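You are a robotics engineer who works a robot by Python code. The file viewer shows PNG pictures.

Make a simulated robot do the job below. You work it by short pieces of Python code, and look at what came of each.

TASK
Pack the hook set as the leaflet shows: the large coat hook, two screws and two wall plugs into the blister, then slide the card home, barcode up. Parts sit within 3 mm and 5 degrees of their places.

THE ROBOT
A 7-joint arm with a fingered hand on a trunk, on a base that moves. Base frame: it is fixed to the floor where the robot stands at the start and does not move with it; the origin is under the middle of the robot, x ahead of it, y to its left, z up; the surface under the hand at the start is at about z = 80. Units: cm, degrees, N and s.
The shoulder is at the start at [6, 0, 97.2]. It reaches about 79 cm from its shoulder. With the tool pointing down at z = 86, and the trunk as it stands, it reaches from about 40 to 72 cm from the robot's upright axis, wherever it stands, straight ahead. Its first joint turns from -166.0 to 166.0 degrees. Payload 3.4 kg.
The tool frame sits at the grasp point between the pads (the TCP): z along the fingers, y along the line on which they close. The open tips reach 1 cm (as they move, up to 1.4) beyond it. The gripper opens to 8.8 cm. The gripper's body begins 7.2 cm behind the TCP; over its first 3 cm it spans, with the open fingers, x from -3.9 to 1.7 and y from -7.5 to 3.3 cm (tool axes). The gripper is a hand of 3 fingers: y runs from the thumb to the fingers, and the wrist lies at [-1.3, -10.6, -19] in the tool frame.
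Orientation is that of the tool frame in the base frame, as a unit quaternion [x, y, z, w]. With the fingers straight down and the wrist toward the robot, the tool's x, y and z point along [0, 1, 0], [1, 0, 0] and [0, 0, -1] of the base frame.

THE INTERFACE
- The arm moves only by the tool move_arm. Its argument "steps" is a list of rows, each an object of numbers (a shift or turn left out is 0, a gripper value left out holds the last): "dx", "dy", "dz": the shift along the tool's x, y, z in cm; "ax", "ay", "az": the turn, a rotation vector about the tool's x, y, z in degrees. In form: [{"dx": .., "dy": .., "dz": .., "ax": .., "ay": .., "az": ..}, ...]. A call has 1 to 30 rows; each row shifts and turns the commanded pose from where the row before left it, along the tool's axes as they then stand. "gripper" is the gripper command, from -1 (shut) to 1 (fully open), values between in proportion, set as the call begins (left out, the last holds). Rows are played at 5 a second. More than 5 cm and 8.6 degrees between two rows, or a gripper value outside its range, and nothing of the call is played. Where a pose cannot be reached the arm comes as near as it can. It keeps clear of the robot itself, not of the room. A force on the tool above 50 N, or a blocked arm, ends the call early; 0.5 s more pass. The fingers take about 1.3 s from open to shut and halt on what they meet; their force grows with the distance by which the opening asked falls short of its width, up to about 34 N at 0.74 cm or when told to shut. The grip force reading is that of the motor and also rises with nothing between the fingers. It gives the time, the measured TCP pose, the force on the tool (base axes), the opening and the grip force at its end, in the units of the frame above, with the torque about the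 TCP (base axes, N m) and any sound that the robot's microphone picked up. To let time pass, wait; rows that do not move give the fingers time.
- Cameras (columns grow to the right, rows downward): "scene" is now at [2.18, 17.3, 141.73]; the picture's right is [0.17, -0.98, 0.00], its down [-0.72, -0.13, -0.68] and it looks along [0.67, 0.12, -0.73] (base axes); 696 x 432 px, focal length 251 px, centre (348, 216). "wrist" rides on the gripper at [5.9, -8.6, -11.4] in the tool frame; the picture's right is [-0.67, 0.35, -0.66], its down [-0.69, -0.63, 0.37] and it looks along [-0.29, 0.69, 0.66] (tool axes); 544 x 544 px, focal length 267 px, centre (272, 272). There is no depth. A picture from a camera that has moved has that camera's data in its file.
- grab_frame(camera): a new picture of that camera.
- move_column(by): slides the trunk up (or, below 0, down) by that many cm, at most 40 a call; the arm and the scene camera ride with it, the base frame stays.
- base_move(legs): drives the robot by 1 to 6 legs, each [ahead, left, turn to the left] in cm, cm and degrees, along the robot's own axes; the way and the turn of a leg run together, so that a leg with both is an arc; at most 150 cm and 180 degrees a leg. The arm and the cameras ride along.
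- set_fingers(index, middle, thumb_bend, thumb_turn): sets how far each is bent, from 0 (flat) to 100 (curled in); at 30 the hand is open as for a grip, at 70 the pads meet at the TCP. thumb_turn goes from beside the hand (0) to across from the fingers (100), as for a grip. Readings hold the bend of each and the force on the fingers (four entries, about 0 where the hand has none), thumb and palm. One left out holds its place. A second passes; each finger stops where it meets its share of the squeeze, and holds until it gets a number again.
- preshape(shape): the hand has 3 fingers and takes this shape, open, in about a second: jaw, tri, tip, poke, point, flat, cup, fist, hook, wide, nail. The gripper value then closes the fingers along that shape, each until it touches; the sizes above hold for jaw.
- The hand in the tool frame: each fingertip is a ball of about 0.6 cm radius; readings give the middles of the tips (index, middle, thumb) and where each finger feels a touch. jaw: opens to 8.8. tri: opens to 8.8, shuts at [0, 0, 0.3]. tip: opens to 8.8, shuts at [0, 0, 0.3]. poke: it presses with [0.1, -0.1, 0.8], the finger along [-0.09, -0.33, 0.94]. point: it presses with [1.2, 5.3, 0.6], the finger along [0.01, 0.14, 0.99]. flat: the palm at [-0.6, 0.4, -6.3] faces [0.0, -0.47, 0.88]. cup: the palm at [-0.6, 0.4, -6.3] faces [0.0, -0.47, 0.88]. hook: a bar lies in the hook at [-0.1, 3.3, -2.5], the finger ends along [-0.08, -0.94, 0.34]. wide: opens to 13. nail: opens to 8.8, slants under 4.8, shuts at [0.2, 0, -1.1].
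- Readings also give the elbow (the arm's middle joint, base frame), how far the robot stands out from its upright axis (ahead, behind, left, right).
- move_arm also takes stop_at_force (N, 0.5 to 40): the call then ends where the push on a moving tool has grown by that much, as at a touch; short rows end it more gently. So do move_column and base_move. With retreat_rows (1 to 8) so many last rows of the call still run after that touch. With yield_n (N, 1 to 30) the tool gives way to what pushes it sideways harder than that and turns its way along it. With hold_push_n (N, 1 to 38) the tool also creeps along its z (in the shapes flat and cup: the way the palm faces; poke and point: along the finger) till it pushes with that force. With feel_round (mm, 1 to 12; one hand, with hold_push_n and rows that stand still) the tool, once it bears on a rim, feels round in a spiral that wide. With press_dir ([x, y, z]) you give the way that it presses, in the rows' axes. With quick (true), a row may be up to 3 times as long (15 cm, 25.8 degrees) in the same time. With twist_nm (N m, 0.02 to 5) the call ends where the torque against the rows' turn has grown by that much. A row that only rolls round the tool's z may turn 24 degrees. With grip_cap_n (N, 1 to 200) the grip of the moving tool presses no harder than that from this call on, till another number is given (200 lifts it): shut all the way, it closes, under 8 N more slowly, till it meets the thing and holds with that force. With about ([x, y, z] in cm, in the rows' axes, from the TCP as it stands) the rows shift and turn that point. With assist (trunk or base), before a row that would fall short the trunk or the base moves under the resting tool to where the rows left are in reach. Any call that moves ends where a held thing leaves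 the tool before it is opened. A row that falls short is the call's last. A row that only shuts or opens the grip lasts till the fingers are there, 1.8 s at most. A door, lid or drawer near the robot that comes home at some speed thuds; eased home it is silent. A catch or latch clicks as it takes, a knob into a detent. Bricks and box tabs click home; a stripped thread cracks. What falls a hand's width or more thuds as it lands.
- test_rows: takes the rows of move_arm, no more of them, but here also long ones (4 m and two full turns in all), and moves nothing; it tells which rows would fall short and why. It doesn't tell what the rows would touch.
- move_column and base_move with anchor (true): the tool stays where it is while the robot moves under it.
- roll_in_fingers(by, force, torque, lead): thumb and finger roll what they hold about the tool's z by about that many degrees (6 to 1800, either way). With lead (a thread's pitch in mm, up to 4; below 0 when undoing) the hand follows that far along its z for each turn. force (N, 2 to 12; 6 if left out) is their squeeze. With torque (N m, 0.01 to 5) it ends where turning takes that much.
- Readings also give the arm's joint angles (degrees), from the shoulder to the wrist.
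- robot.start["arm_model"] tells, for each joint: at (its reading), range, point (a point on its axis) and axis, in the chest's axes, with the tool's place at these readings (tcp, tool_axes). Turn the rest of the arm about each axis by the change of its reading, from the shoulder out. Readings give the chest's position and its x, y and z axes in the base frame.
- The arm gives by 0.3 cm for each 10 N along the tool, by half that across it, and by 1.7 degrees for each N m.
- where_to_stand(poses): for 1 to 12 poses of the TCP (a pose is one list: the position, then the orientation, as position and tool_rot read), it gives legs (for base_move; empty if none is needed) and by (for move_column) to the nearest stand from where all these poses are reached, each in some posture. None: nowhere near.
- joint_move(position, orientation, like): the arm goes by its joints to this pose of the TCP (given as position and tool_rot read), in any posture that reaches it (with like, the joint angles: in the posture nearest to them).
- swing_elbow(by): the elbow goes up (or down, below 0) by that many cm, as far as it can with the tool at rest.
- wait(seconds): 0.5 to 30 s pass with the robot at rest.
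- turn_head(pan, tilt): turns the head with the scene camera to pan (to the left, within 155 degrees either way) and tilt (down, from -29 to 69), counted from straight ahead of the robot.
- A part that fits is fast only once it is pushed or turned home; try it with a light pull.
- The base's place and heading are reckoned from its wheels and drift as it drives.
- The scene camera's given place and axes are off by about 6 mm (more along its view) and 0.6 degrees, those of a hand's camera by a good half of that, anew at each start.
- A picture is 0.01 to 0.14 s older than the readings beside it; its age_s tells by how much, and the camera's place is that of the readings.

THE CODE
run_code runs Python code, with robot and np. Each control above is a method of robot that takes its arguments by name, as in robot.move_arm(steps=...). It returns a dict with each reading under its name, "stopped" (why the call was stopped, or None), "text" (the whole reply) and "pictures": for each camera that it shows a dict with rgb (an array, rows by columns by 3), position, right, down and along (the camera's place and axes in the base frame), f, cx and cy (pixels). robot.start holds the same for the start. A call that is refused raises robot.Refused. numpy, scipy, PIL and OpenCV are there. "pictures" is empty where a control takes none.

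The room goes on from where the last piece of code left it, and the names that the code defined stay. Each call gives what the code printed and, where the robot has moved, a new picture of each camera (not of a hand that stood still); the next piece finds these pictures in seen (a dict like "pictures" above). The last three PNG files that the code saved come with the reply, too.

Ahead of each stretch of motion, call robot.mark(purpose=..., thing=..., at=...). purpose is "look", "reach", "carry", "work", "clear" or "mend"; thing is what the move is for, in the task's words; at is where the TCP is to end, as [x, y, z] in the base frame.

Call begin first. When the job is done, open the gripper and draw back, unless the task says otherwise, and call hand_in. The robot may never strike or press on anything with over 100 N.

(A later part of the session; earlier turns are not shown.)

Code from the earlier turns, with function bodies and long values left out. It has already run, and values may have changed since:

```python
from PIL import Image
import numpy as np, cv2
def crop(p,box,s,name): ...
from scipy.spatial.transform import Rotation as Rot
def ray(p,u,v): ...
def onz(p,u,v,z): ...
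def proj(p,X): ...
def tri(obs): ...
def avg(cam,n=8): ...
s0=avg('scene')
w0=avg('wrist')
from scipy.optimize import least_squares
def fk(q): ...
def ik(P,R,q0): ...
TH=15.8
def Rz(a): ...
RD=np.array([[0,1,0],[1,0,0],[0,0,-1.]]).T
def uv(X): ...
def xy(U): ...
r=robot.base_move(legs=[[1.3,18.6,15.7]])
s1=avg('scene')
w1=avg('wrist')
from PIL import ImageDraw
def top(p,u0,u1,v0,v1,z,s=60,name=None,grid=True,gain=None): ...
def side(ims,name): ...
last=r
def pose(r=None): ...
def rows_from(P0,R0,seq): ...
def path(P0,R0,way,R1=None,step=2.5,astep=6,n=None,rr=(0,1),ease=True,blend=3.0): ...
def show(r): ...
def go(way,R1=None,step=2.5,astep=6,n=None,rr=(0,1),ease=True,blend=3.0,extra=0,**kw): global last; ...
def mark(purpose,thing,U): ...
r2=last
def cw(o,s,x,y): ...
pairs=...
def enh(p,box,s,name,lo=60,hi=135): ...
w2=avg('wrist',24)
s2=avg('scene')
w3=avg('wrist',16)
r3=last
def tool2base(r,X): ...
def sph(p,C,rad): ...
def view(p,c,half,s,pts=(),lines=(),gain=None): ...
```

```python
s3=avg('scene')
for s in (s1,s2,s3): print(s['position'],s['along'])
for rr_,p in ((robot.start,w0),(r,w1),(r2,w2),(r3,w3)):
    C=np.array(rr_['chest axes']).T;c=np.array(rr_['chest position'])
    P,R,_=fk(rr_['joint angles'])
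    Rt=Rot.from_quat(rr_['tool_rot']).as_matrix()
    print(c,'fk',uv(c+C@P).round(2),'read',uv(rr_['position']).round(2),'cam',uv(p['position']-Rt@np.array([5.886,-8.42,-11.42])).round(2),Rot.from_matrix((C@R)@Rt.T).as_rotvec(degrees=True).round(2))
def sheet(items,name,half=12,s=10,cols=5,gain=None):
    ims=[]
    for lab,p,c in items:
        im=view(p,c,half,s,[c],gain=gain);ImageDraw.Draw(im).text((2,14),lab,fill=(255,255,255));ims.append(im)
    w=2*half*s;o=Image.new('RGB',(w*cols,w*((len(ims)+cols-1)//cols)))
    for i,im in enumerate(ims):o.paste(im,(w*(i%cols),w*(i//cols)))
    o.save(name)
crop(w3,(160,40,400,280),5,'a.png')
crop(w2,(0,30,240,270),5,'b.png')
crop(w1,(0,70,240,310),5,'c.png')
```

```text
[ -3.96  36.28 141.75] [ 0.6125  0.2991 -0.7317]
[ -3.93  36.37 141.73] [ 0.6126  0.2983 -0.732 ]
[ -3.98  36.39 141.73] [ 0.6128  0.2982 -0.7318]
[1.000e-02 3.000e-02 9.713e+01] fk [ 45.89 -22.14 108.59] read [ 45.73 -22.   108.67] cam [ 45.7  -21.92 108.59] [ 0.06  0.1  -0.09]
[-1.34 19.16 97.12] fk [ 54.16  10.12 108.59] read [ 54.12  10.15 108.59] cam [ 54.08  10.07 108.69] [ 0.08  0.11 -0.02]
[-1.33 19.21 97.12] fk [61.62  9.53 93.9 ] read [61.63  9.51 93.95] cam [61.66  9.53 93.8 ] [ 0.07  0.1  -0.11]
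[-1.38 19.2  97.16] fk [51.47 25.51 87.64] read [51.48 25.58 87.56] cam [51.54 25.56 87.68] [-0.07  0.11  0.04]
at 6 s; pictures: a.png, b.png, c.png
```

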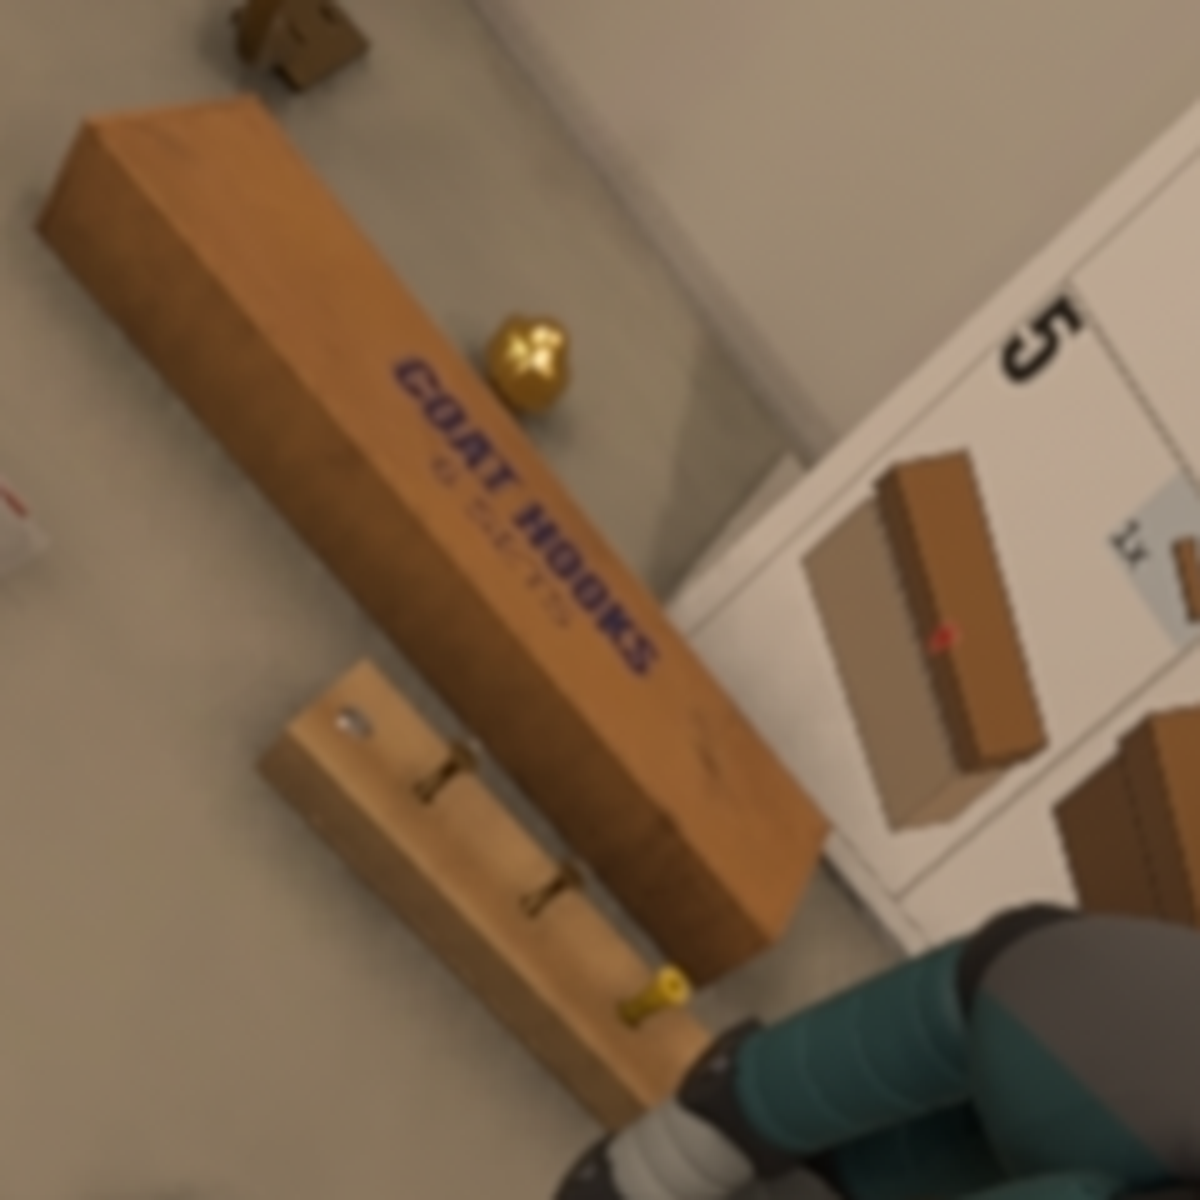

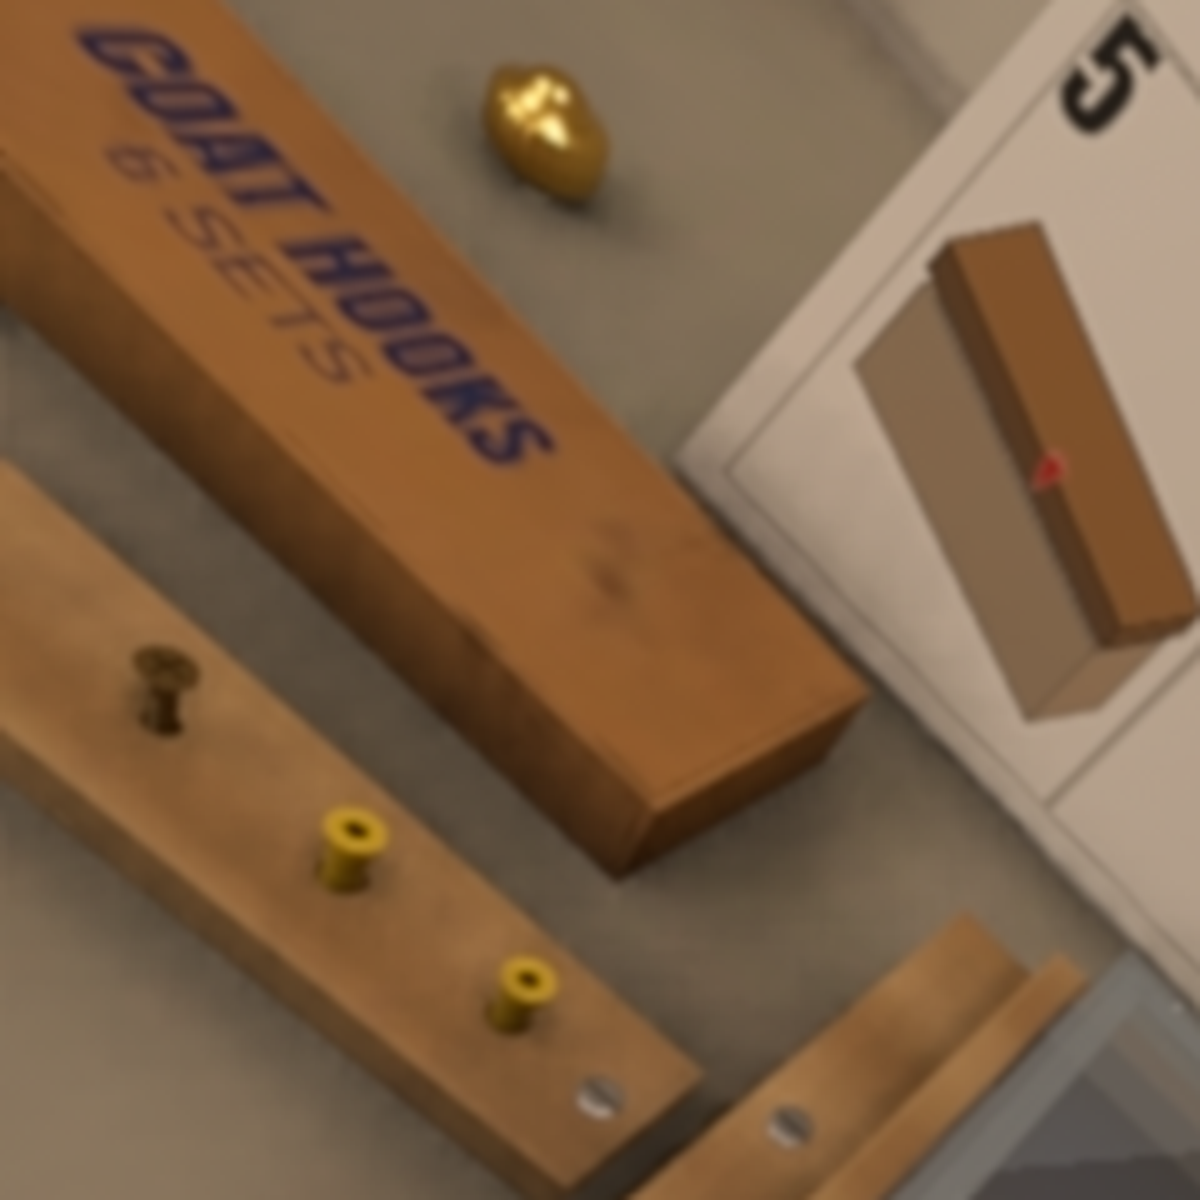

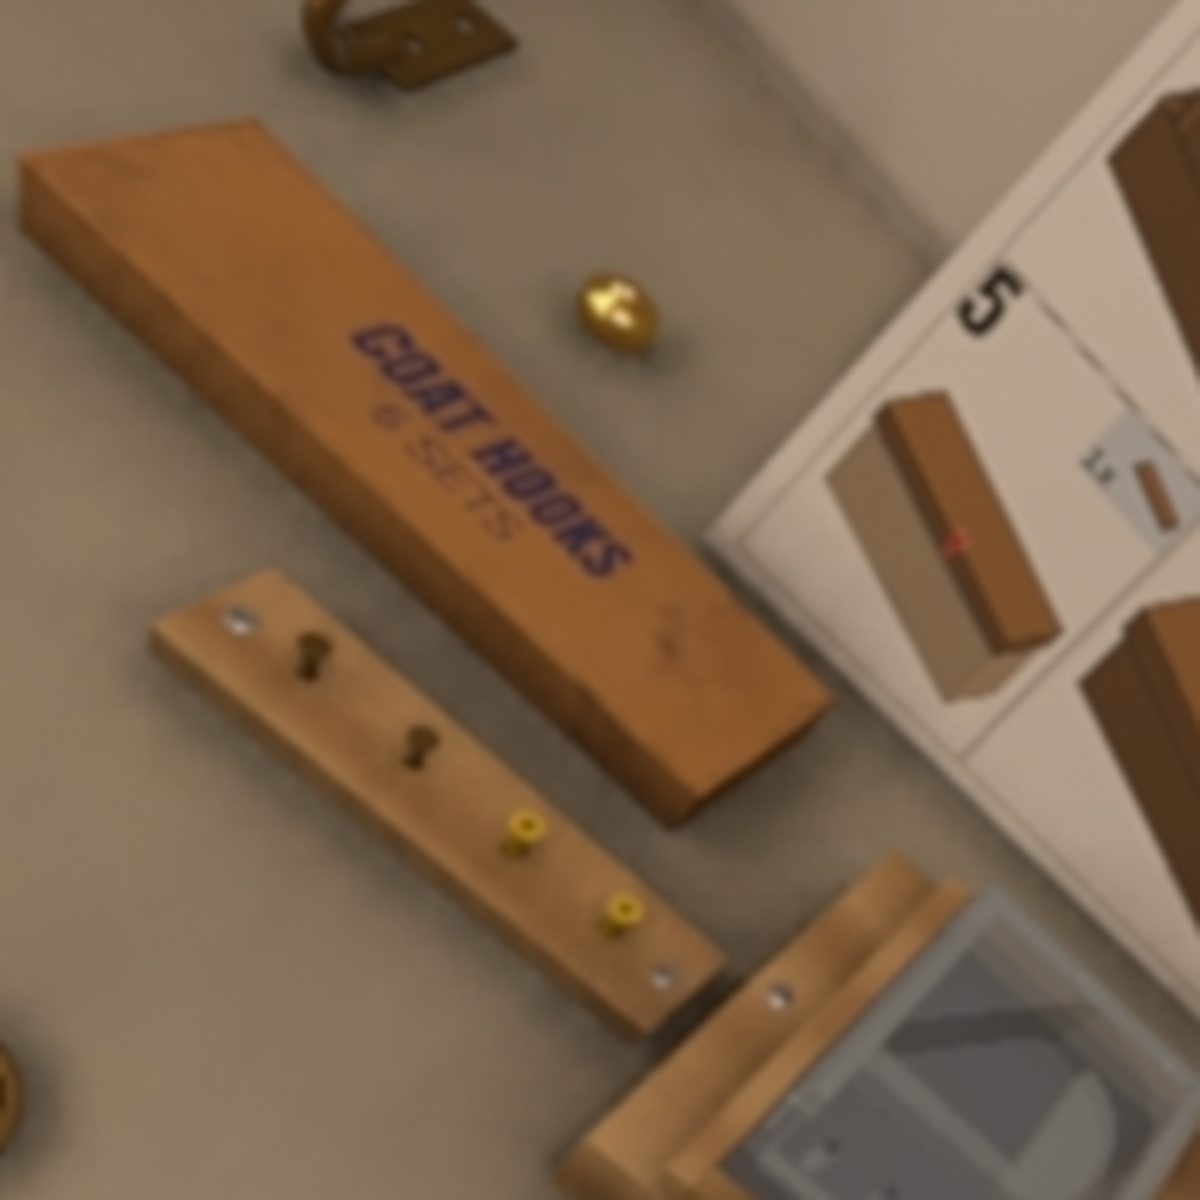

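```python
from scipy.sparse import lil_matrix
M0=np.array([5.886,-8.42,-11.42])
def orth(M): u,_,vt=np.linalg.svd(M);return u@vt
C0=orth(np.array([[-0.670,0.349,-0.655],[-0.686,-0.6287,0.366],[-0.285,0.694,0.661]]).T) # columns right,down,along in tool
VW={};OBS={};TIPOBS=[]
def camR(p): return orth(np.array([p['right'],p['down'],p['along']]).T)
def addw(name,p,rr_,base=1):
    Rt=Rot.from_quat(rr_['tool_rot']).as_matrix()
    Rc=camR(p)@C0.T
    C=np.array(rr_['chest axes']).T;c=np.array(rr_['chest position']);P,R,_=fk(rr_['joint angles'])
    Rm=Rot.from_matrix([Rt,Rc]).mean().as_matrix()
    Pm=0.45*np.array(rr_['position'])+0.3*(p['position']-Rm@M0)+0.25*(c+C@P)
    VW[name]=dict(kind='w',p=p,r=rr_,P=Pm,R=Rm,base=base)
def adds(name,p,base=1): VW[name]=dict(kind='s',p=p,P=np.array(p['position']),R=camR(p),base=base)
def ob(view_,o,s,sig=0.4,**pts):
    for k,(x,y) in pts.items(): OBS.setdefault(k,{})[view_]=(o[0]+x/s,o[1]+y/s,sig)
addw('w0',w0,robot.start,0);addw('w1',w1,r);addw('w2',w2,r2);addw('w3',w3,r3);adds('s0',s0,0);adds('s1',s1)
ob('w3',(160,40),5,lidNL=(86,122),lidFL=(252,95),lidNLb=(37,226),lidNR=(775,940),lidFR=(831,826),hoFL=(365,656),hoNL=(288,728),hoSL=(352,722),s1=(457,758),s2=(564,872),s1b=(426,795),s2b=(532,908),p1=(673,986),p1b=(632,1013),red=(942,638),d1=(803,557),d2=(893,833),d3=(967,449),d4=(1047,744),cr=(896,899),d5=(1054,808))
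ob('w2',(0,30),5,lidNR=(652,810),lidFR=(872,693),lidNRb=(618,881),s2=(166,668),s2b=(163,722),p1=(356,830),p1b=(343,872),p2=(528,979),hoSR=(599,1097),hoFR=(705,1075),jigSL=(790,1127),red=(1049,470),d1=(853,364),d2=(1031,722),d3=(1039,221),cr=(1046,806))
ob('w1',(0,70),5,lidNL=(20,158),lidFL=(256,118),lidNLb=(20,230),lidNR=(692,797),lidFR=(834,698),lidNRb=(674,830),hoFL=(274,565),hoNL=(150,622),hoSL=(240,620),s1=(315,647),s1b=(309,671),s2=(422,739),s2b=(415,761),p1=(527,825),p2=(625,908),hoSR=(662,977),hoFR=(729,960),jigSL=(780,997),red=(957,542),d1=(826,477),d2=(949,703),d3=(944,390),d4=(1062,632),cr=(962,762),d5=(1080,683))
ob('w1',(60,150),5,h1=(531,747),h2=(589,797),h3=(645,842),h4=(700,888),blFL=(688,482),blFR=(915,692),jigSR=(818,890),bkSL=(832,1154),jigFL=(598,451))
ob('w2',(100,170),5,h1=(380,684),h2=(480,766),h3=(571,843),h4=(660,917),blFL=(632,247),blFR=(962,592),jigFL=(466,212))
ob('s1',(380,180),7,0.5,hoSL=(71,209),hoSR=(358,241),p1=(252,211),p2=(323,220),jigSL=(431,202),ball=(146,409),bkSL=(879,357),bkSR=(1155,392),cFL=(876,263),cFR=(1092,285),cNL=(967,548),cNR=(1226,582),blFL=(478,70),blFR=(697,92))
ob('s0',(265,170),7,0.5,hoSL=(113,294),hoSR=(398,272),p1=(286,262),p2=(352,257),jigSL=(449,219),jigSR=(731,205),ball=(192,479),bkSL=(848,283),bkSR=(1082,268),cFL=(845,197),cFR=(1025,182),cNL=(917,447),cNR=(1128,428),blFL=(476,85),blFR=(680,72))
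ob('w0',(0,70),5,0.6,cFL=(250,458),cFR=(618,672),cNR=(285,1135),bkSL=(47,571),bkSR=(547,839),jigSR=(27,303))
ob('w3',(120,210),6,ball=(485,467))
TIPOBS=[(r3['fingertips'][0],(268.3,296.3),0.6),(r3['fingertips'][1],(283.9,310.75),0.6),(r3['fingertips'][2],(244.75,357.8),1.0),
        (r2['fingertips'][0],(284.2,265.5),0.6),(r2['fingertips'][1],(297.3,279.7),0.6),(r2['fingertips'][2],(218.8,414.1),1.5)]
PRI=[]
def rv(a): return Rot.from_rotvec(np.radians(a)).as_matrix()
def pj(P,R,f,cx,cy,X):
    Y=(np.atleast_2d(X)-P)@R;return np.stack([cx+f*Y[:,0]/Y[:,2],cy+f*Y[:,1]/Y[:,2]],1)
CAL={};PT={}
def ba(verbose=True):
    global CAL,PT
    vs=list(VW);ks=[k for k in OBS if len(OBS[k])>=2]
    bases=sorted({VW[v]['base'] for v in vs}-{1})
    X0=[]
    for k in ks:
        X0.append(xy(PT[k]) if k in PT else tri([(VW[v]['p'],o[0],o[1]) for v,o in OBS[k].items()])[0])
    nb=12+3*len(bases);nv=nb+6*len(vs)
    x0=np.r_[np.zeros(nv),np.ravel(X0)]
    def cams(x):
        out={};Mw=M0+x[0:3];Cw=rv(x[3:6])@C0
        for i,v in enumerate(vs):
            V=VW[v];d=x[nb+6*i:nb+6*i+6];P=V['P']+d[:3];R=rv(d[3:])@V['R']
            if V['base']!=1:
                j=12+3*bases.index(V['base']);B=Rz(x[j+2]);P=B@P+[x[j],x[j+1],0];R=B@R
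            if V['kind']=='w': out[v]=(P+R@Mw,R@Cw,P,R)
            else: out[v]=(P+R@x[6:9],R@rv(x[9:12]),P,R)
        return out,Mw,Cw
    byv={v:[(j,OBS[k][v]) for j,k in enumerate(ks) if v in OBS[k]] for v in vs}
    def f(x,det=False):
        cs,Mw,Cw=cams(x);X=x[nv:].reshape(-1,3)
        res=[x[0:3]/0.25,x[3:6]/0.3,x[6:9]/0.5,x[9:12]/0.5]
        for j in range(len(bases)): res.append(x[12+3*j:15+3*j]/[0.4,0.4,0.4])
        D={}
        for i,v in enumerate(vs):
            res.append(x[nb+6*i:nb+6*i+6]/np.array([.05]*3+[.06]*3))
            if not byv[v]: continue
            p=VW[v]['p'];idx=[j for j,_ in byv[v]];o=np.array([q for _,q in byv[v]])
            e=pj(cs[v][0],cs[v][1],p['f'],p['cx'],p['cy'],X[idx])-o[:,:2]
            res.append((e/o[:,2:]).ravel());D[v]={ks[j]:e[n] for n,j in enumerate(idx)}
        te=[]
        for T,o,sg in TIPOBS:
            e=pj(Mw,Cw,267.3,272,272,np.array(T))[0]-o;res.append(e/sg);te.append(e)
        U={k:q for k,q in zip(ks,X@Rz(TH))}
        for fn in PRI: res.append(np.atleast_1d(fn(U)))
        return (D,te) if det else np.concatenate(res)
    s=least_squares(f,x0,loss='soft_l1',f_scale=2.0)
    cs,Mw,Cw=cams(s.x);CAL=dict(M=Mw,C=Cw,x=s.x[:nb])
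    cov=np.linalg.inv(s.jac.T@s.jac);sd=np.sqrt(np.diag(cov))
    for v in vs:
        q=dict(VW[v]['p']);q['position']=cs[v][0];q['right'],q['down'],q['along']=cs[v][1].T;VW[v]['c']=q;VW[v]['tcp']=uv(cs[v][2]);VW[v]['Rt']=Rz(-TH)@cs[v][3]
    PT={k:uv(s.x[nv+3*j:nv+3*j+3]) for j,k in enumerate(ks)}
    D,te=f(s.x,True)
    print('cost',round(s.cost,1),'mount',Mw.round(2),sd[:3].round(2),'rot',s.x[3:6].round(2),'scene',s.x[6:12].round(2),'base',s.x[12:nb].round(2))
    print('tip err',np.round(te,1).tolist())
    for v in vs:
        bad={k:e.round(1).tolist() for k,e in D.get(v,{}).items() if np.abs(e).max()>0.9}
        print(v,'tcp',VW[v]['tcp'].round(2),'d',s.x[nb+6*vs.index(v):nb+6*vs.index(v)+6].round(2),bad)
    if verbose:
        for j,k in enumerate(ks):
            if verbose is True or k in verbose: print(k,PT[k].round(2),sd[nv+3*j:nv+3*j+3].round(2))
ba()
```

```text
cost 27.7 mount [  5.98  -8.27 -11.18] [0.07 0.07 0.09] rot [ 0.12 -0.15 -0.01] scene [ 0.18  0.21 -0.07 -0.17 -0.1   0.  ] base [0.1  0.14 0.16]
tip err [[-0.3, -0.4], [-0.1, -0.3], [0.8, 0.1], [-0.0, 0.2], [-0.2, 0.4], [1.4, 0.7]]
w0 tcp [ 45.97 -21.77 108.63] d [ 0.01  0.   -0.    0.   -0.   -0.01] {}
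w1 tcp [ 54.11  10.09 108.65] d [ 0.   -0.02  0.04  0.01 -0.01  0.03] {}
w2 tcp [61.61  9.56 93.87] d [-0.03  0.03 -0.02 -0.01  0.01 -0.  ] {}
w3 tcp [51.51 25.54 87.6 ] d [ 0.02 -0.01 -0.01 -0.01  0.   -0.03] {'lidNR': [-0.1, 0.9]}
s0 tcp [  6.89  16.18 141.73] d [-0.01 -0.   -0.   -0.    0.02 -0.  ] {}
s1 tcp [  6.08  35.99 141.75] d [ 0.01  0.    0.    0.01 -0.02  0.  ] {'blFL': [1.0, 0.2]}
lidNL [71.06 44.07 82.76] [0.17 0.14 0.16]
lidFL [77.57 44.08 82.71] [0.19 0.16 0.17]
lidNLb [71.03 44.04 80.33] [0.17 0.15 0.18]
lidNR [70.5  22.33 82.82] [0.13 0.08 0.13]
lidFR [77.09 22.17 82.68] [0.15 0.09 0.14]
hoFL [67.83 33.39 81.48] [0.14 0.09 0.15]
hoNL [64.36 33.29 81.5 ] [0.13 0.09 0.15]
hoSL [66.07 32.57 81.39] [0.14 0.09 0.15]
s1 [66.18 30.68 82.64] [0.13 0.08 0.14]
s2 [66.21 27.52 82.67] [0.12 0.07 0.12]
s1b [66.09 30.59 81.55] [0.14 0.08 0.14]
s2b [66.12 27.39 81.55] [0.12 0.08 0.13]
p1 [66.15 24.22 82.85] [0.11 0.07 0.12]
p1b [66.13 24.21 81.61] [0.12 0.07 0.12]
red [83.06 23.32 86.05] [0.17 0.11 0.14]
d1 [82.1  27.66 84.64] [0.17 0.11 0.14]
d2 [80.98 19.84 82.24] [0.18 0.1  0.16]
d3 [84.6  26.76 89.  ] [0.17 0.11 0.14]
d4 [83.28 18.84 86.55] [0.2  0.11 0.15]
cr [80.3  18.19 81.29] [0.18 0.1  0.16]
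d5 [82.94 17.16 85.76] [0.2  0.11 0.15]
lidNRb [70.99 22.4  79.76] [0.39 0.27 0.64]
p2 [66.29 21.07 82.65] [0.18 0.12 0.29]
hoSR [66.07 19.11 81.6 ] [0.19 0.1  0.32]
hoFR [67.74 18.27 81.74] [0.59 0.28 1.04]
jigSL [66.37 16.47 84.48] [0.23 0.09 0.35]
h1 [62.97 12.84 86.3 ] [0.73 0.06 1.37]
h2 [63.17 10.8  85.96] [0.43 0.08 0.76]
h3 [63.22  8.83 85.89] [0.32 0.1  0.53]
h4 [63.29  6.79 85.8 ] [0.27 0.12 0.42]
blFL [71.67 14.7  88.03] [0.35 0.1  0.35]
blFR [72.18  5.11 87.59] [0.32 0.1  0.29]
jigSR [66.66  3.16 84.09] [0.21 0.1  0.26]
bkSL [60.27 -1.21 84.63] [0.18 0.12 0.23]
jigFL [73.34 17.29 83.85] [0.49 0.19 0.57]
ball [55.04 28.38 80.81] [0.31 0.07 0.45]
bkSR [ 60.37 -12.07  84.49] [0.25 0.17 0.31]
cFL [65.52 -2.14 85.  ] [0.23 0.14 0.27]
cFR [ 65.97 -11.09  84.79] [0.28 0.17 0.32]
cNL [50.71 -2.2  84.71] [0.57 0.23 0.65]
cNR [ 50.82 -11.33  84.69] [0.19 0.16 0.3 ]
at 6 s; pictures: none, as the robot has not moved
```

```python
def W(n): return VW[n]['c']
def onzu(n,px,z): return uv(onz(W(n),*px,z))
def plane_view(p,O,A,B,ra,rb,s,name=None,gain=None):
    a=np.arange(ra[0],ra[1],1/s)+.5/s;b=np.arange(rb[1],rb[0],-1/s)-.5/s
    aa,bb=np.meshgrid(a,b);X=(np.array(O)+aa.ravel()[:,None]*np.array(A)+bb.ravel()[:,None]*np.array(B))@Rz(TH).T
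    px=proj(p,X).astype(np.float32)-0.5
    im=cv2.remap(p['rgb'],px[:,0].reshape(aa.shape),px[:,1].reshape(aa.shape),cv2.INTER_CUBIC)
    if gain: im=np.clip((im.astype(float)-gain[0])*255/(gain[1]-gain[0]),0,255).astype(np.uint8)
    im=Image.fromarray(im);d=ImageDraw.Draw(im)
    for i in range(int(np.ceil(ra[0])),int(ra[1])+1):
        d.text(((i-ra[0])*s,0),str(i),fill=(255,255,0))
        for j in range(int(np.ceil(rb[0])),int(rb[1])+1):
            x,y=(i-ra[0])*s,(rb[1]-j)*s;d.line([x-2,y,x+2,y],fill=(0,255,255));d.line([x,y-2,x,y+2],fill=(0,255,255));d.text((0,y),str(j),fill=(255,255,0))
    if name: im.save(name)
    return im
for z in (80.8,81,81.2):
    print(z,onzu('w3',cw((120,210),6,78,562),z).round(2),onzu('w3',cw((120,210),6,205,677),z).round(2),onzu('w3',cw((120,210),6,485,467),z-0.5).round(2))
side([top(W('s1'),49,57,24,34,81,55),top(W('w3'),49,57,24,34,81,55)],'a.png')
a=np.radians(4.3);t=np.radians(7)
plane_view(W('w3'),(50.78,30.2,81),(-np.sin(a),-np.cos(a),0),(np.sin(t),0,np.cos(t)),(-3,5),(-2,3),130,'b.png',gain=(20,150))
crop(w1,(0,260,30,320),10,'c.png')
```

```text
80.8 [50.78 31.19 80.8 ] [50.65 29.38 80.8 ] [55.38 28.29 80.3 ]
81 [50.69 31.19 81.  ] [50.57 29.4  81.  ] [55.24 28.33 80.5 ]
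81.2 [50.61 31.19 81.2 ] [50.48 29.42 81.2 ] [55.11 28.36 80.7 ]
at 6 s; pictures: a.png, b.png, c.png
```

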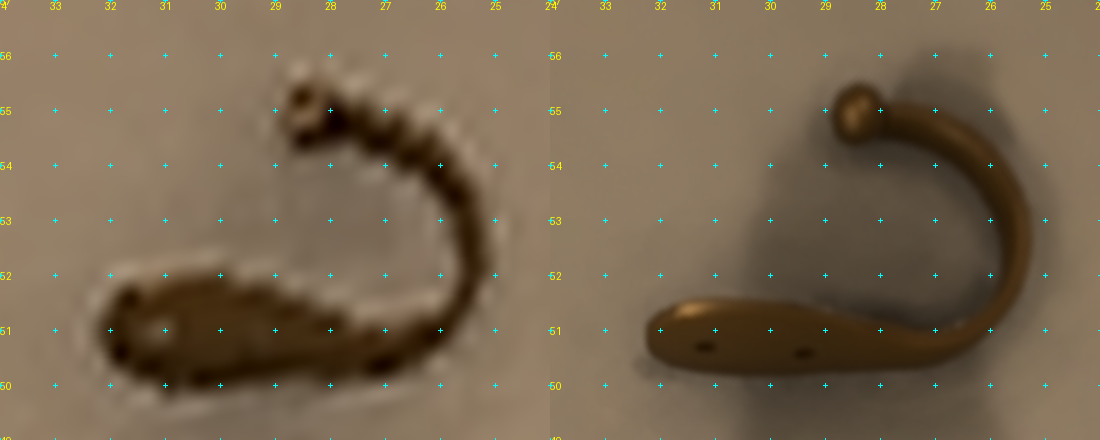

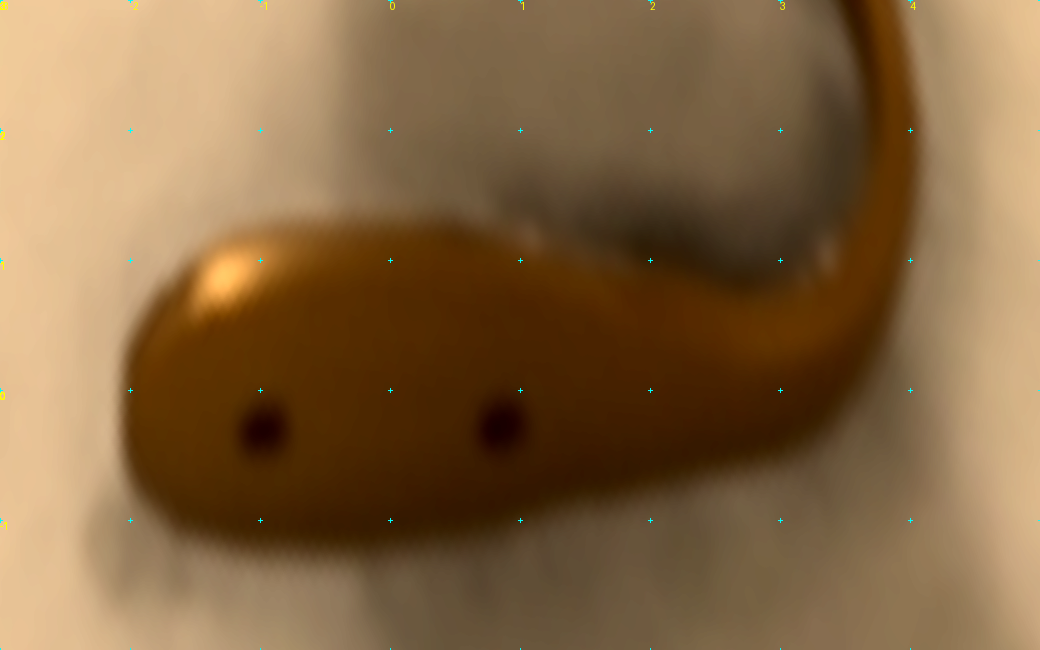

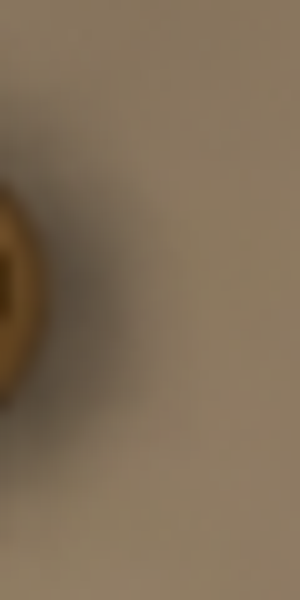

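```python
def Rx(a): return Rot.from_euler('x',a,degrees=True).as_matrix()
def Ry(a): return Rot.from_euler('y',a,degrees=True).as_matrix()
EST=[VW['w3']['tcp'].copy(),VW['w3']['Rt'].copy()]
def best(rr_,p=None):
    Rt=Rot.from_quat(rr_['tool_rot']).as_matrix()
    C=np.array(rr_['chest axes']).T;c=np.array(rr_['chest position']);P,R,_=fk(rr_['joint angles'])
    if p is None and rr_.get('pictures'): p=rr_['pictures'].get('wrist')
    if p is None: return uv(0.6*np.array(rr_['position'])+0.4*(c+C@P)),Rz(-TH)@Rt
    Rm=Rot.from_matrix([Rt,camR(p)@C0.T]).mean().as_matrix()
    return uv(0.45*np.array(rr_['position'])+0.3*(p['position']-Rm@M0)+0.25*(c+C@P)),Rz(-TH)@Rm
def pose(r=None): return best(r or last)
print(pose(),list(last['pictures']))
Rg=Rx(6.5)@RD
P0,R0=pose()
rows=rows_from(P0,R0,path(P0,R0,[(50.87,29.9,85),(50.87,30.17,81.9)],Rg,step=1.3,rr=(0,0.7),blend=2))
t=robot.test_rows(steps=rows);print(t['text'])
```

```text
(array([51.47774505, 25.55302092, 87.59166373]), array([[ 6.36130666e-03,  9.99979688e-01,  3.97491517e-04],
       [ 9.99975842e-01, -6.36239485e-03,  2.79913529e-03],
       [ 2.80160743e-03,  3.79675757e-04, -9.99996003e-01]])) []
every row is in reach
fingertips at the last pose, as now bent (base frame): [[42.6, 43.9, 81.7], [43.0, 42.6, 81.6], [38.8, 42.3, 81.7]]
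at 6 s; pictures: scene, wrist
```

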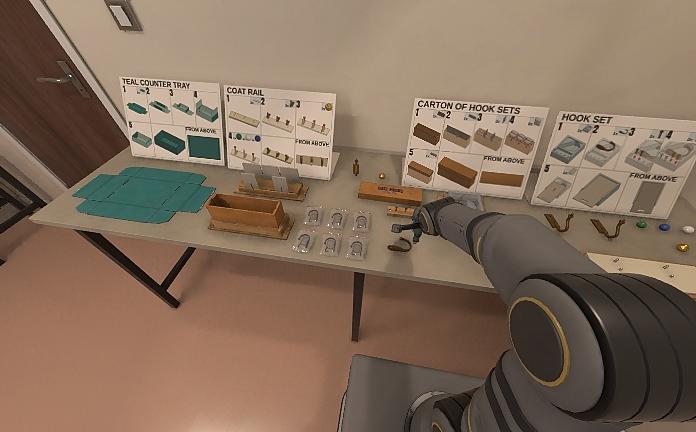

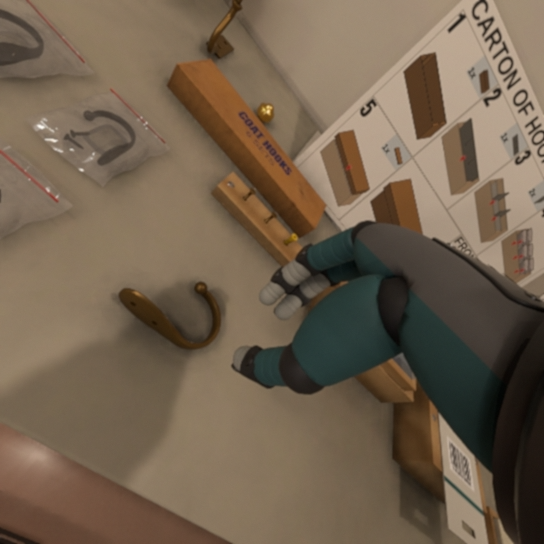

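```python
def grab(cam='wrist'):
    g=robot.grab_frame(camera=cam);return g['pictures'][cam] if 'pictures' in g else g
def pose(r=None):
    return best(r) if r is not None else best(last,grab())
def show(r):
    P,R=pose()
    print('t',r['clock'],'uvz',P.round(2),'rot vs down',Rot.from_matrix(R@RD.T).as_rotvec(degrees=True).round(1),'F',uv(r['wrist_force']).round(1),'T',r.get('torque'),'gap',r['finger_gap'],'grip',r['grasp_force'],'stopped',r['stopped'])
    print('  tips',r['fingertips'],'ff',r['finger forces'],'q',r['joint angles'],'chest z',r['chest position'][2])
    known=('clock','position','tool_rot','wrist_force','torque','finger_gap','grasp_force','shape','bend','finger forces','fingertips','joint angles','elbow','trunk travel','robot x','stands out','chest','head pan','joints allow')
    for l in r['text'].split('\n'):
        if not l.startswith(known): print('  >>',l)
def snap(name,n=16,base=1):
    p=avg('wrist',n);addw(name,p,last,base);V=VW[name]
    q=dict(p);q['position']=V['P']+V['R']@CAL['M'];q['right'],q['down'],q['along']=(V['R']@CAL['C']).T
    V['c']=q;V['tcp']=uv(V['P']);V['Rt']=Rz(-TH)@V['R'];return q
mark('reach','large coat hook',(50.87,30.17,81.9))
go([(50.87,29.9,85),(50.87,30.17,81.9)],Rg,step=1.3,rr=(0,0.7),blend=2)
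w4=snap('w4')
crop(w4,(180,220,360,400),6,'a.png')
top(w4,48,58,23,35,81,80,'b.png')
```

```text
t 7.5 uvz [50.84 30.11 82.04] rot vs down [6.3 0.2 0.1] F [-0.5  0.5  0.5] T [0.0, 0.01, 0.04] gap 2.85 grip 0.1 stopped None
  tips [[0.48, 2.02, 0.29], [-0.91, 2.0, 0.2], [-0.02, -2.07, 0.29]] ff [0.0, 0.0, 0.0, 0.1, 0.1, 0.0] q [-27.7, 11.8, -14.1, 127.6, -15.2, 4.1, 32.0] chest z 97.16
at 8 s; pictures: scene, wrist, a.png, b.png
```

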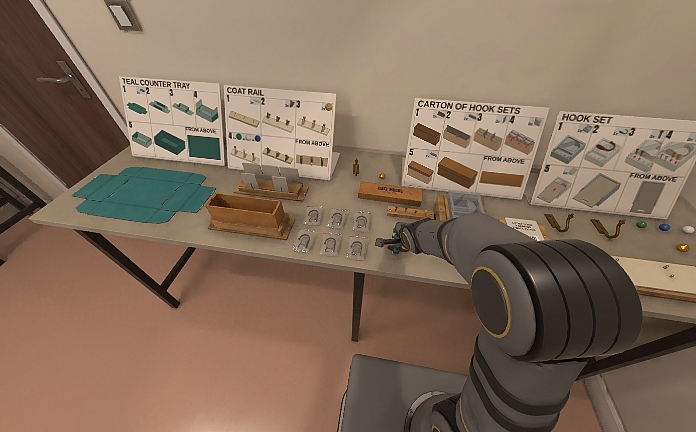

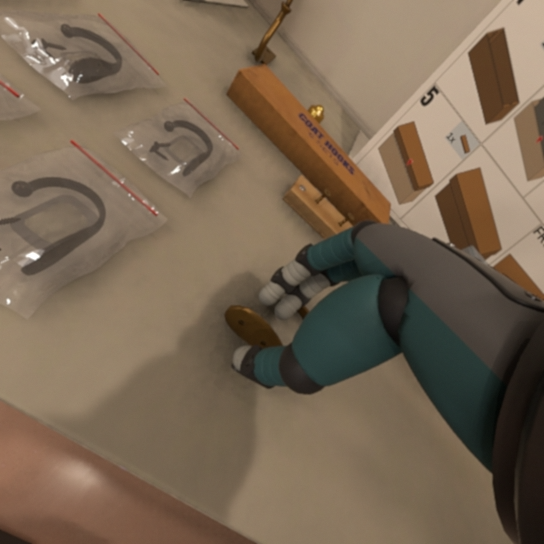

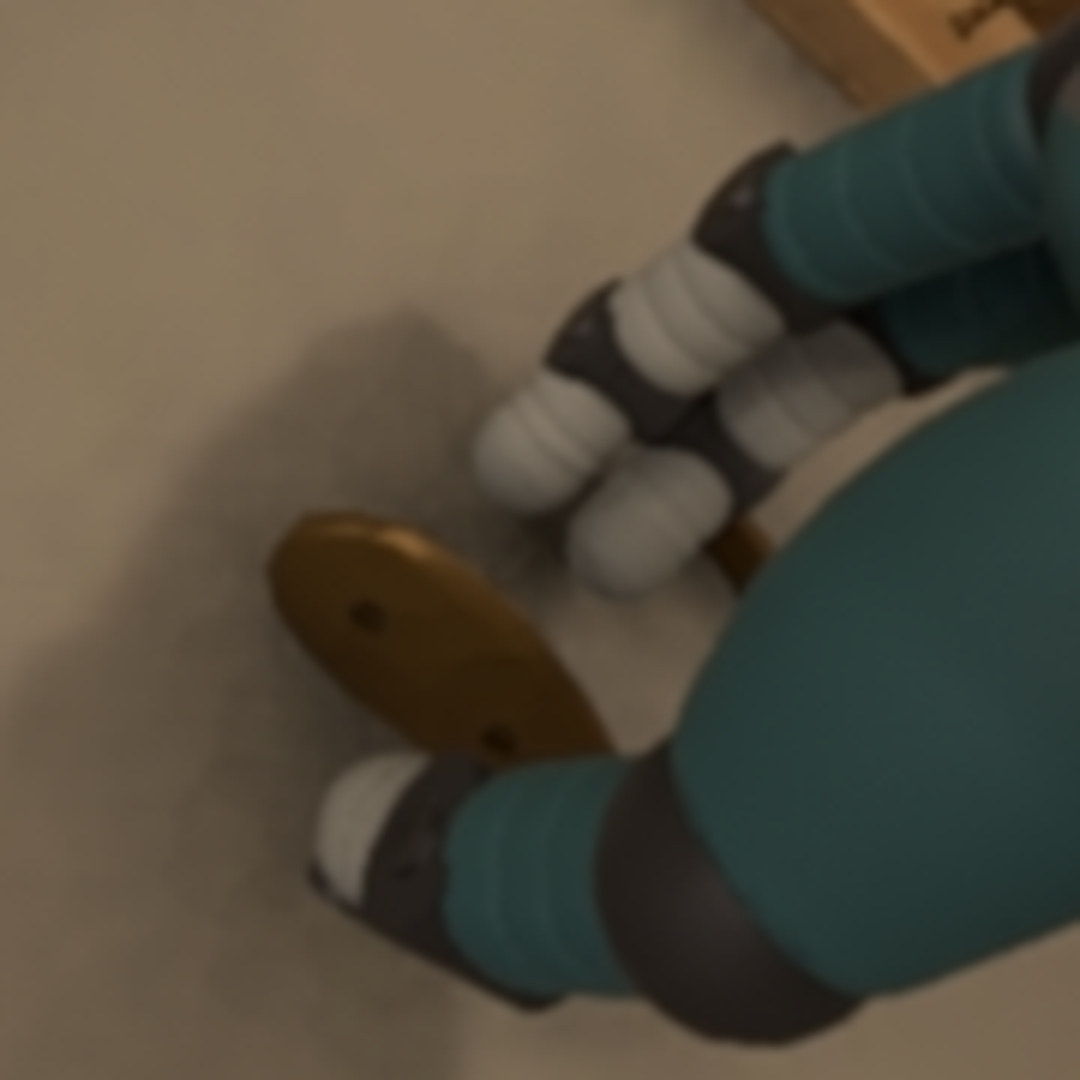

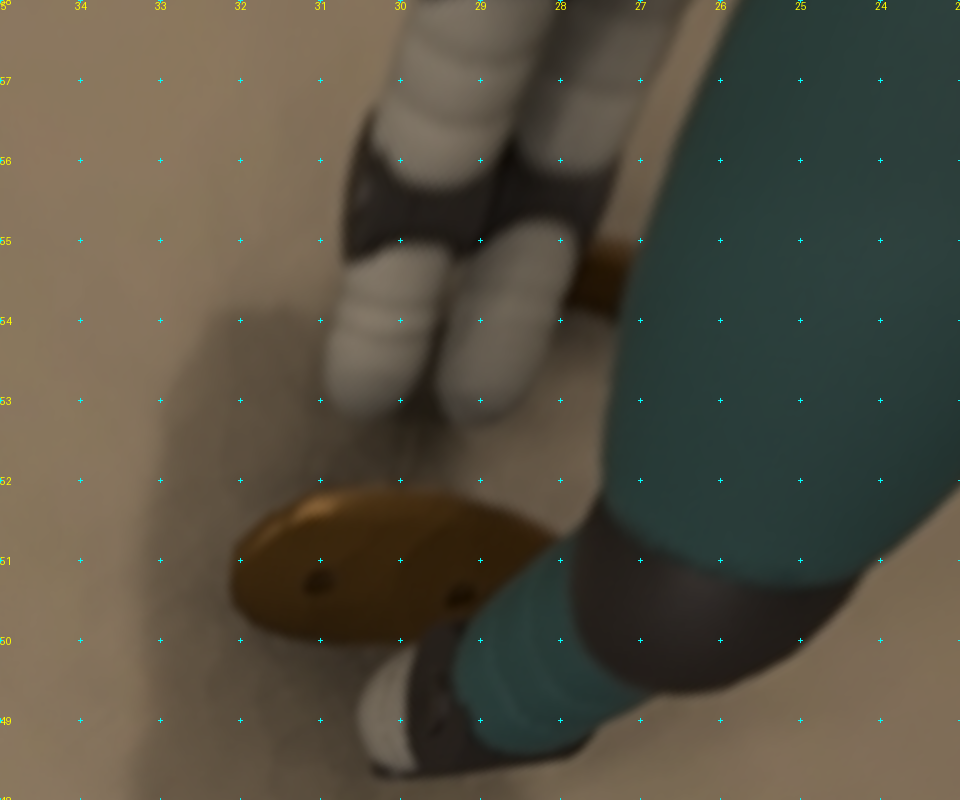

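```python
nl=np.cross(PT['d3']-PT['cr'],PT['d1']-PT['d5']);nl/=np.linalg.norm(nl)
NRM={k:nl for k in ('red','d1','d2','d3','d4','cr','d5')}
def match(k,ref,new,half=7,srch=4,S=4):
    pr,pn=W(ref),W(new);n=Rz(TH)@NRM.get(k,np.array([0,0,1.]));X=xy(PT[k])
    o,d=ray(pr,*OBS[k][ref][:2]);X=o+d*((X-o)@n)/(d@n)
    c=proj(pn,X)[0]
    if not(half+srch<c[0]<544-half-srch and half+srch<c[1]<544-half-srch): return None
    g=np.arange(-half*S,half*S+1)/S;gx,gy=np.meshgrid(c[0]+g,c[1]+g)
    D=pn['along']+pn['right']*((gx-pn['cx'])/pn['f'])[...,None]+pn['down']*((gy-pn['cy'])/pn['f'])[...,None]
    Y=pn['position']+D*(((X-pn['position'])@n)/(D@n))[...,None]
    q=proj(pr,Y.reshape(-1,3)).astype(np.float32).reshape(*gx.shape,2)-.5
    T=cv2.remap(pr['rgb'].astype(np.float32),q[...,0],q[...,1],cv2.INTER_CUBIC)
    g=np.arange(-(half+srch)*S,(half+srch)*S+1)/S;gx,gy=np.meshgrid(c[0]+g-.5,c[1]+g-.5)
    I=cv2.remap(pn['rgb'].astype(np.float32),gx.astype(np.float32),gy.astype(np.float32),cv2.INTER_CUBIC)
    m=cv2.matchTemplate(I,T,cv2.TM_CCOEFF_NORMED);j,i=np.unravel_index(m.argmax(),m.shape)
    if not(0<i<m.shape[1]-1 and 0<j<m.shape[0]-1): return None
    di=0.5*(m[j,i-1]-m[j,i+1])/(m[j,i-1]-2*m[j,i]+m[j,i+1]);dj=0.5*(m[j-1,i]-m[j+1,i])/(m[j-1,i]-2*m[j,i]+m[j+1,i])
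    off=np.array([i+di,j+dj])/S-srch
    return c+off,off,m.max()
def auto(new,keys=None,thr=0.9,half=7,sig=0.4,quiet=False):
    out=[]
    for k in keys or list(PT):
        refs=[v for v in OBS[k] if VW[v]['kind']=='w' and v!=new and VW[v]['base']!=0]
        if not refs: continue
        X=xy(PT[k]);dn=(W(new)['position']-X);dn/=np.linalg.norm(dn)
        def sc(v):
            d=W(v)['position']-X;return -(d@dn)/np.linalg.norm(d)+0.002*np.linalg.norm(d)
        ref=min(refs,key=sc);m=match(k,ref,new,half)
        if m and m[2]>thr:
            OBS[k][new]=(m[0][0],m[0][1],sig);out.append(f"{k}:{m[1].round(1).tolist()}")
    if not quiet: print(new,' '.join(out))
auto('w4',['lidNL','lidFL','lidNLb','lidFR','hoSL','red','d1','d2','d3','d4','cr','d5','hoNL'])
ob('w4',(180,220),6,kh1=(366,614),kh2=(498,742));ob('w3',(120,210),6,kh1=(78,562),kh2=(205,677))
ba(['kh1','kh2','ball','lidNLb','s1','p1'])
V=VW['w4']
for k in ('kh1','kh2'): print(k,(V['Rt'].T@(PT[k]-V['tcp'])).round(2))
```

```text
w4 lidNL:[-0.4, -0.6] lidNLb:[0.3, 0.6] lidFR:[0.2, -0.2] hoSL:[1.2, 0.3] red:[0.9, 0.1] d1:[0.7, 0.0] d2:[1.0, 0.3] d3:[0.9, -0.1] d4:[0.9, 0.2] cr:[0.8, 0.3] d5:[1.0, 0.2]
cost 33.1 mount [  5.97  -8.26 -11.2 ] [0.06 0.07 0.08] rot [ 0.2  -0.14 -0.06] scene [ 0.22  0.21 -0.04 -0.19 -0.12 -0.02] base [0.13 0.16 0.17]
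tip err [[-0.4, -0.4], [-0.1, -0.3], [0.7, 0.1], [0.0, 0.2], [-0.2, 0.4], [1.1, 0.6]]
w0 tcp [ 46.01 -21.76 108.63] d [ 0.01  0.   -0.    0.   -0.01 -0.01] {}
w1 tcp [ 54.12  10.09 108.65] d [ 0.01 -0.02  0.03  0.01 -0.02  0.03] {}
w2 tcp [61.59  9.57 93.87] d [-0.05  0.03 -0.02 -0.01  0.01  0.  ] {}
w3 tcp [51.47 25.52 87.63] d [-0.01 -0.04  0.01 -0.01 -0.01 -0.02] {}
s0 tcp [  6.92  16.19 141.73] d [-0.01 -0.   -0.   -0.    0.02 -0.  ] {}
s1 tcp [  6.08  35.99 141.75] d [ 0.01  0.    0.    0.01 -0.02  0.  ] {'blFL': [1.0, 0.2]}
w4 tcp [50.88 30.13 82.02] d [ 0.04  0.03 -0.03  0.    0.02 -0.  ] {}
lidNLb [70.94 44.01 80.34] [0.15 0.11 0.14]
s1 [66.11 30.67 82.67] [0.13 0.07 0.13]
p1 [66.09 24.22 82.88] [0.11 0.06 0.11]
ball [54.98 28.36 80.85] [0.31 0.06 0.45]
kh1 [50.5  31.18 81.39] [0.12 0.05 0.19]
kh2 [50.41 29.39 81.26] [0.12 0.06 0.19]
kh1 [ 0.97 -0.38  0.74]
kh2 [-0.82 -0.48  0.67]
at 8 s; pictures: none, as the robot has not moved
```

```python
last=robot.move_arm(steps=[dict(dy=-0.12,dz=0.05),dict(dx=0.0),dict(dx=0.0),dict(dx=0.0)],gripper=-1,grip_cap_n=16);show(last)
w5=snap('w5')
crop(w5,(180,220,360,400),6,'a.png')
print(last['text'])
```

```text
t 8.9 uvz [50.75 30.17 81.99] rot vs down [6.4 0.2 0.1] F [-0.6  0.3  0.3] T [0.04, -0.01, 0.01] gap 0.0 grip 5.2 stopped None
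  tips [[0.49, 0.8, 0.35], [-0.84, 0.57, 0.45], [0.05, -0.6, 0.34]] ff [0.9, 1.3, 0.0, 0.1, 2.0, 0.0] q [-28.6, 11.7, -14.8, 127.9, -15.5, 3.9, 32.4] chest z 97.16
  >> mean force: [0.0, 0.09, 0.38]
  >> touch: [[0.58, 0.27, 0.3], [-0.89, 0.11, 0.29], [-0.09, -0.04, 0.26]]
clock: 8.9
position: [40.61, 42.84, 81.98]
tool_rot: [0.602, 0.797, 0.032, -0.046]
wrist_force: [-0.7, 0.1, 0.3]
mean force: [0.0, 0.09, 0.38]
torque: [0.04, -0.01, 0.01]
finger_gap: 0.0
grasp_force: 5.2
shape: jaw
bend: [68.0, 69.0, 70.0, 100.0]
finger forces: [0.9, 1.3, 0.0, 0.1, 2.0, 0.0]
fingertips: [[0.49, 0.8, 0.35], [-0.84, 0.57, 0.45], [0.05, -0.6, 0.34]]
touch: [[0.58, 0.27, 0.3], [-0.89, 0.11, 0.29], [-0.09, -0.04, 0.26]]
joint angles: [-28.6, 11.7, -14.8, 127.9, -15.5, 3.9, 32.4]
elbow: [11.13, 25.93, 122.2]
joints allow a turn about the tool's z of: [0.0, 0.0]
trunk travel left (down, up): [-44.5, 14.5]
robot x, y, heading: [-1.22, 18.76, 16.0]
stands out: [50.9, 27.8, 27.7, 27.9]
chest position: [-1.38, 19.21, 97.16]
chest axes: [[0.9613, 0.2755, 0.0004], [-0.2755, 0.9613, -0.0007], [-0.0006, 0.0006, 1.0]]
head pan, tilt: [10.0, 47.1]
at 9 s; pictures: scene, wrist, a.png
```

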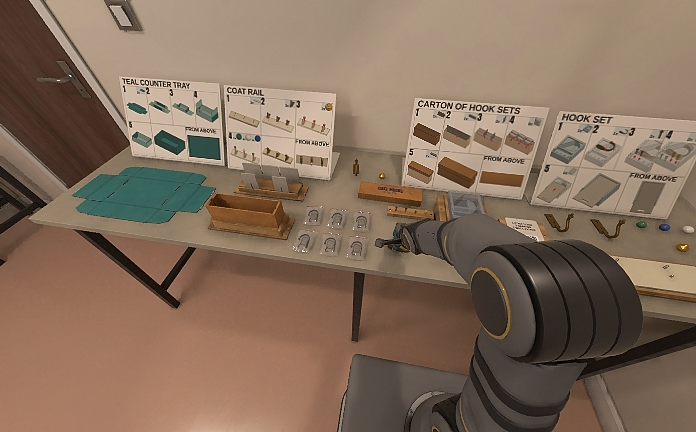

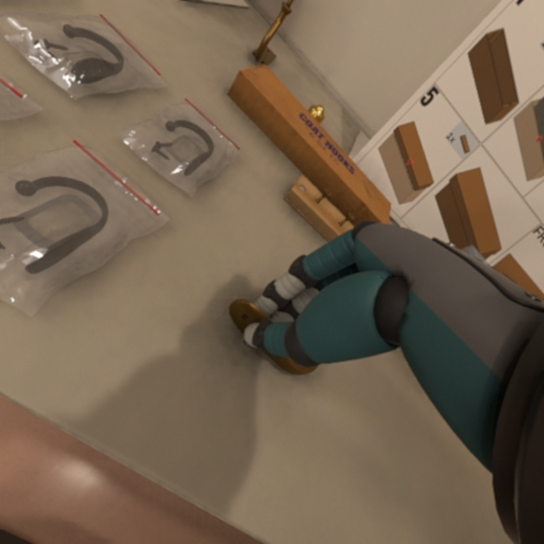

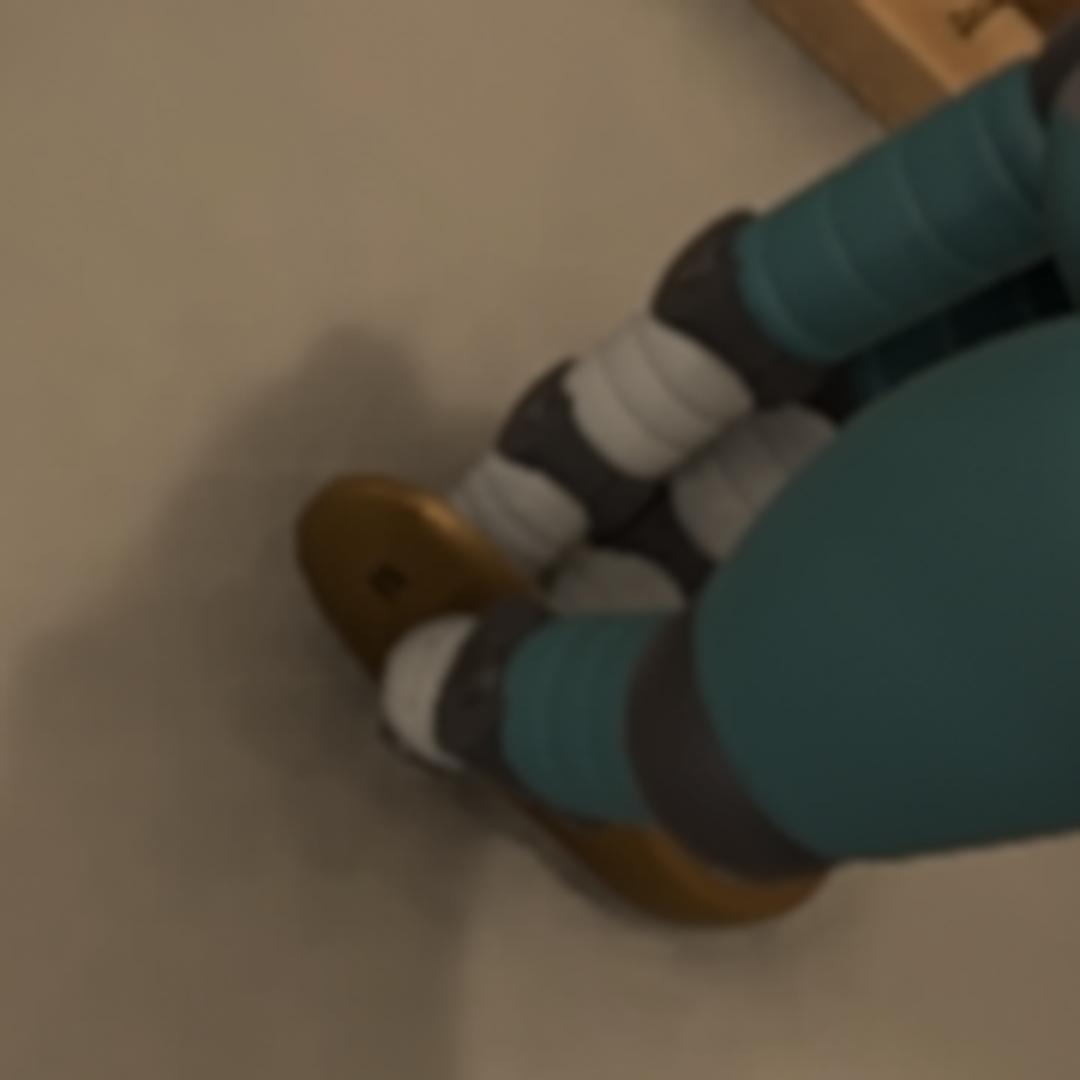

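```python
last=robot.wait(seconds=0.6);show(last)
w5=snap('w5')
crop(w5,(180,220,360,400),6,'a.png')
```

```text
t 9.5 uvz [50.76 30.15 81.97] rot vs down [6.4 0.2 0.1] F [ 0.9 -0.2 -0.2] T [-0.01, 0.01, 0.03] gap 0.12 grip 16.1 stopped None
  tips [[0.48, 0.67, 0.3], [-0.86, 0.51, 0.27], [0.13, -0.43, 0.15]] ff [8.4, 5.7, 0.0, 0.1, 14.2, 0.1] q [-28.6, 11.7, -14.9, 127.9, -15.5, 3.9, 32.4] chest z 97.16
  >> mean force: [0.25, -0.17, -0.07]
  >> touch: [[0.53, 0.39, 0.18], [-0.72, 0.19, 0.29], [0.0, 0.02, 0.23]]
at 9 s; pictures: scene, wrist, a.png
```

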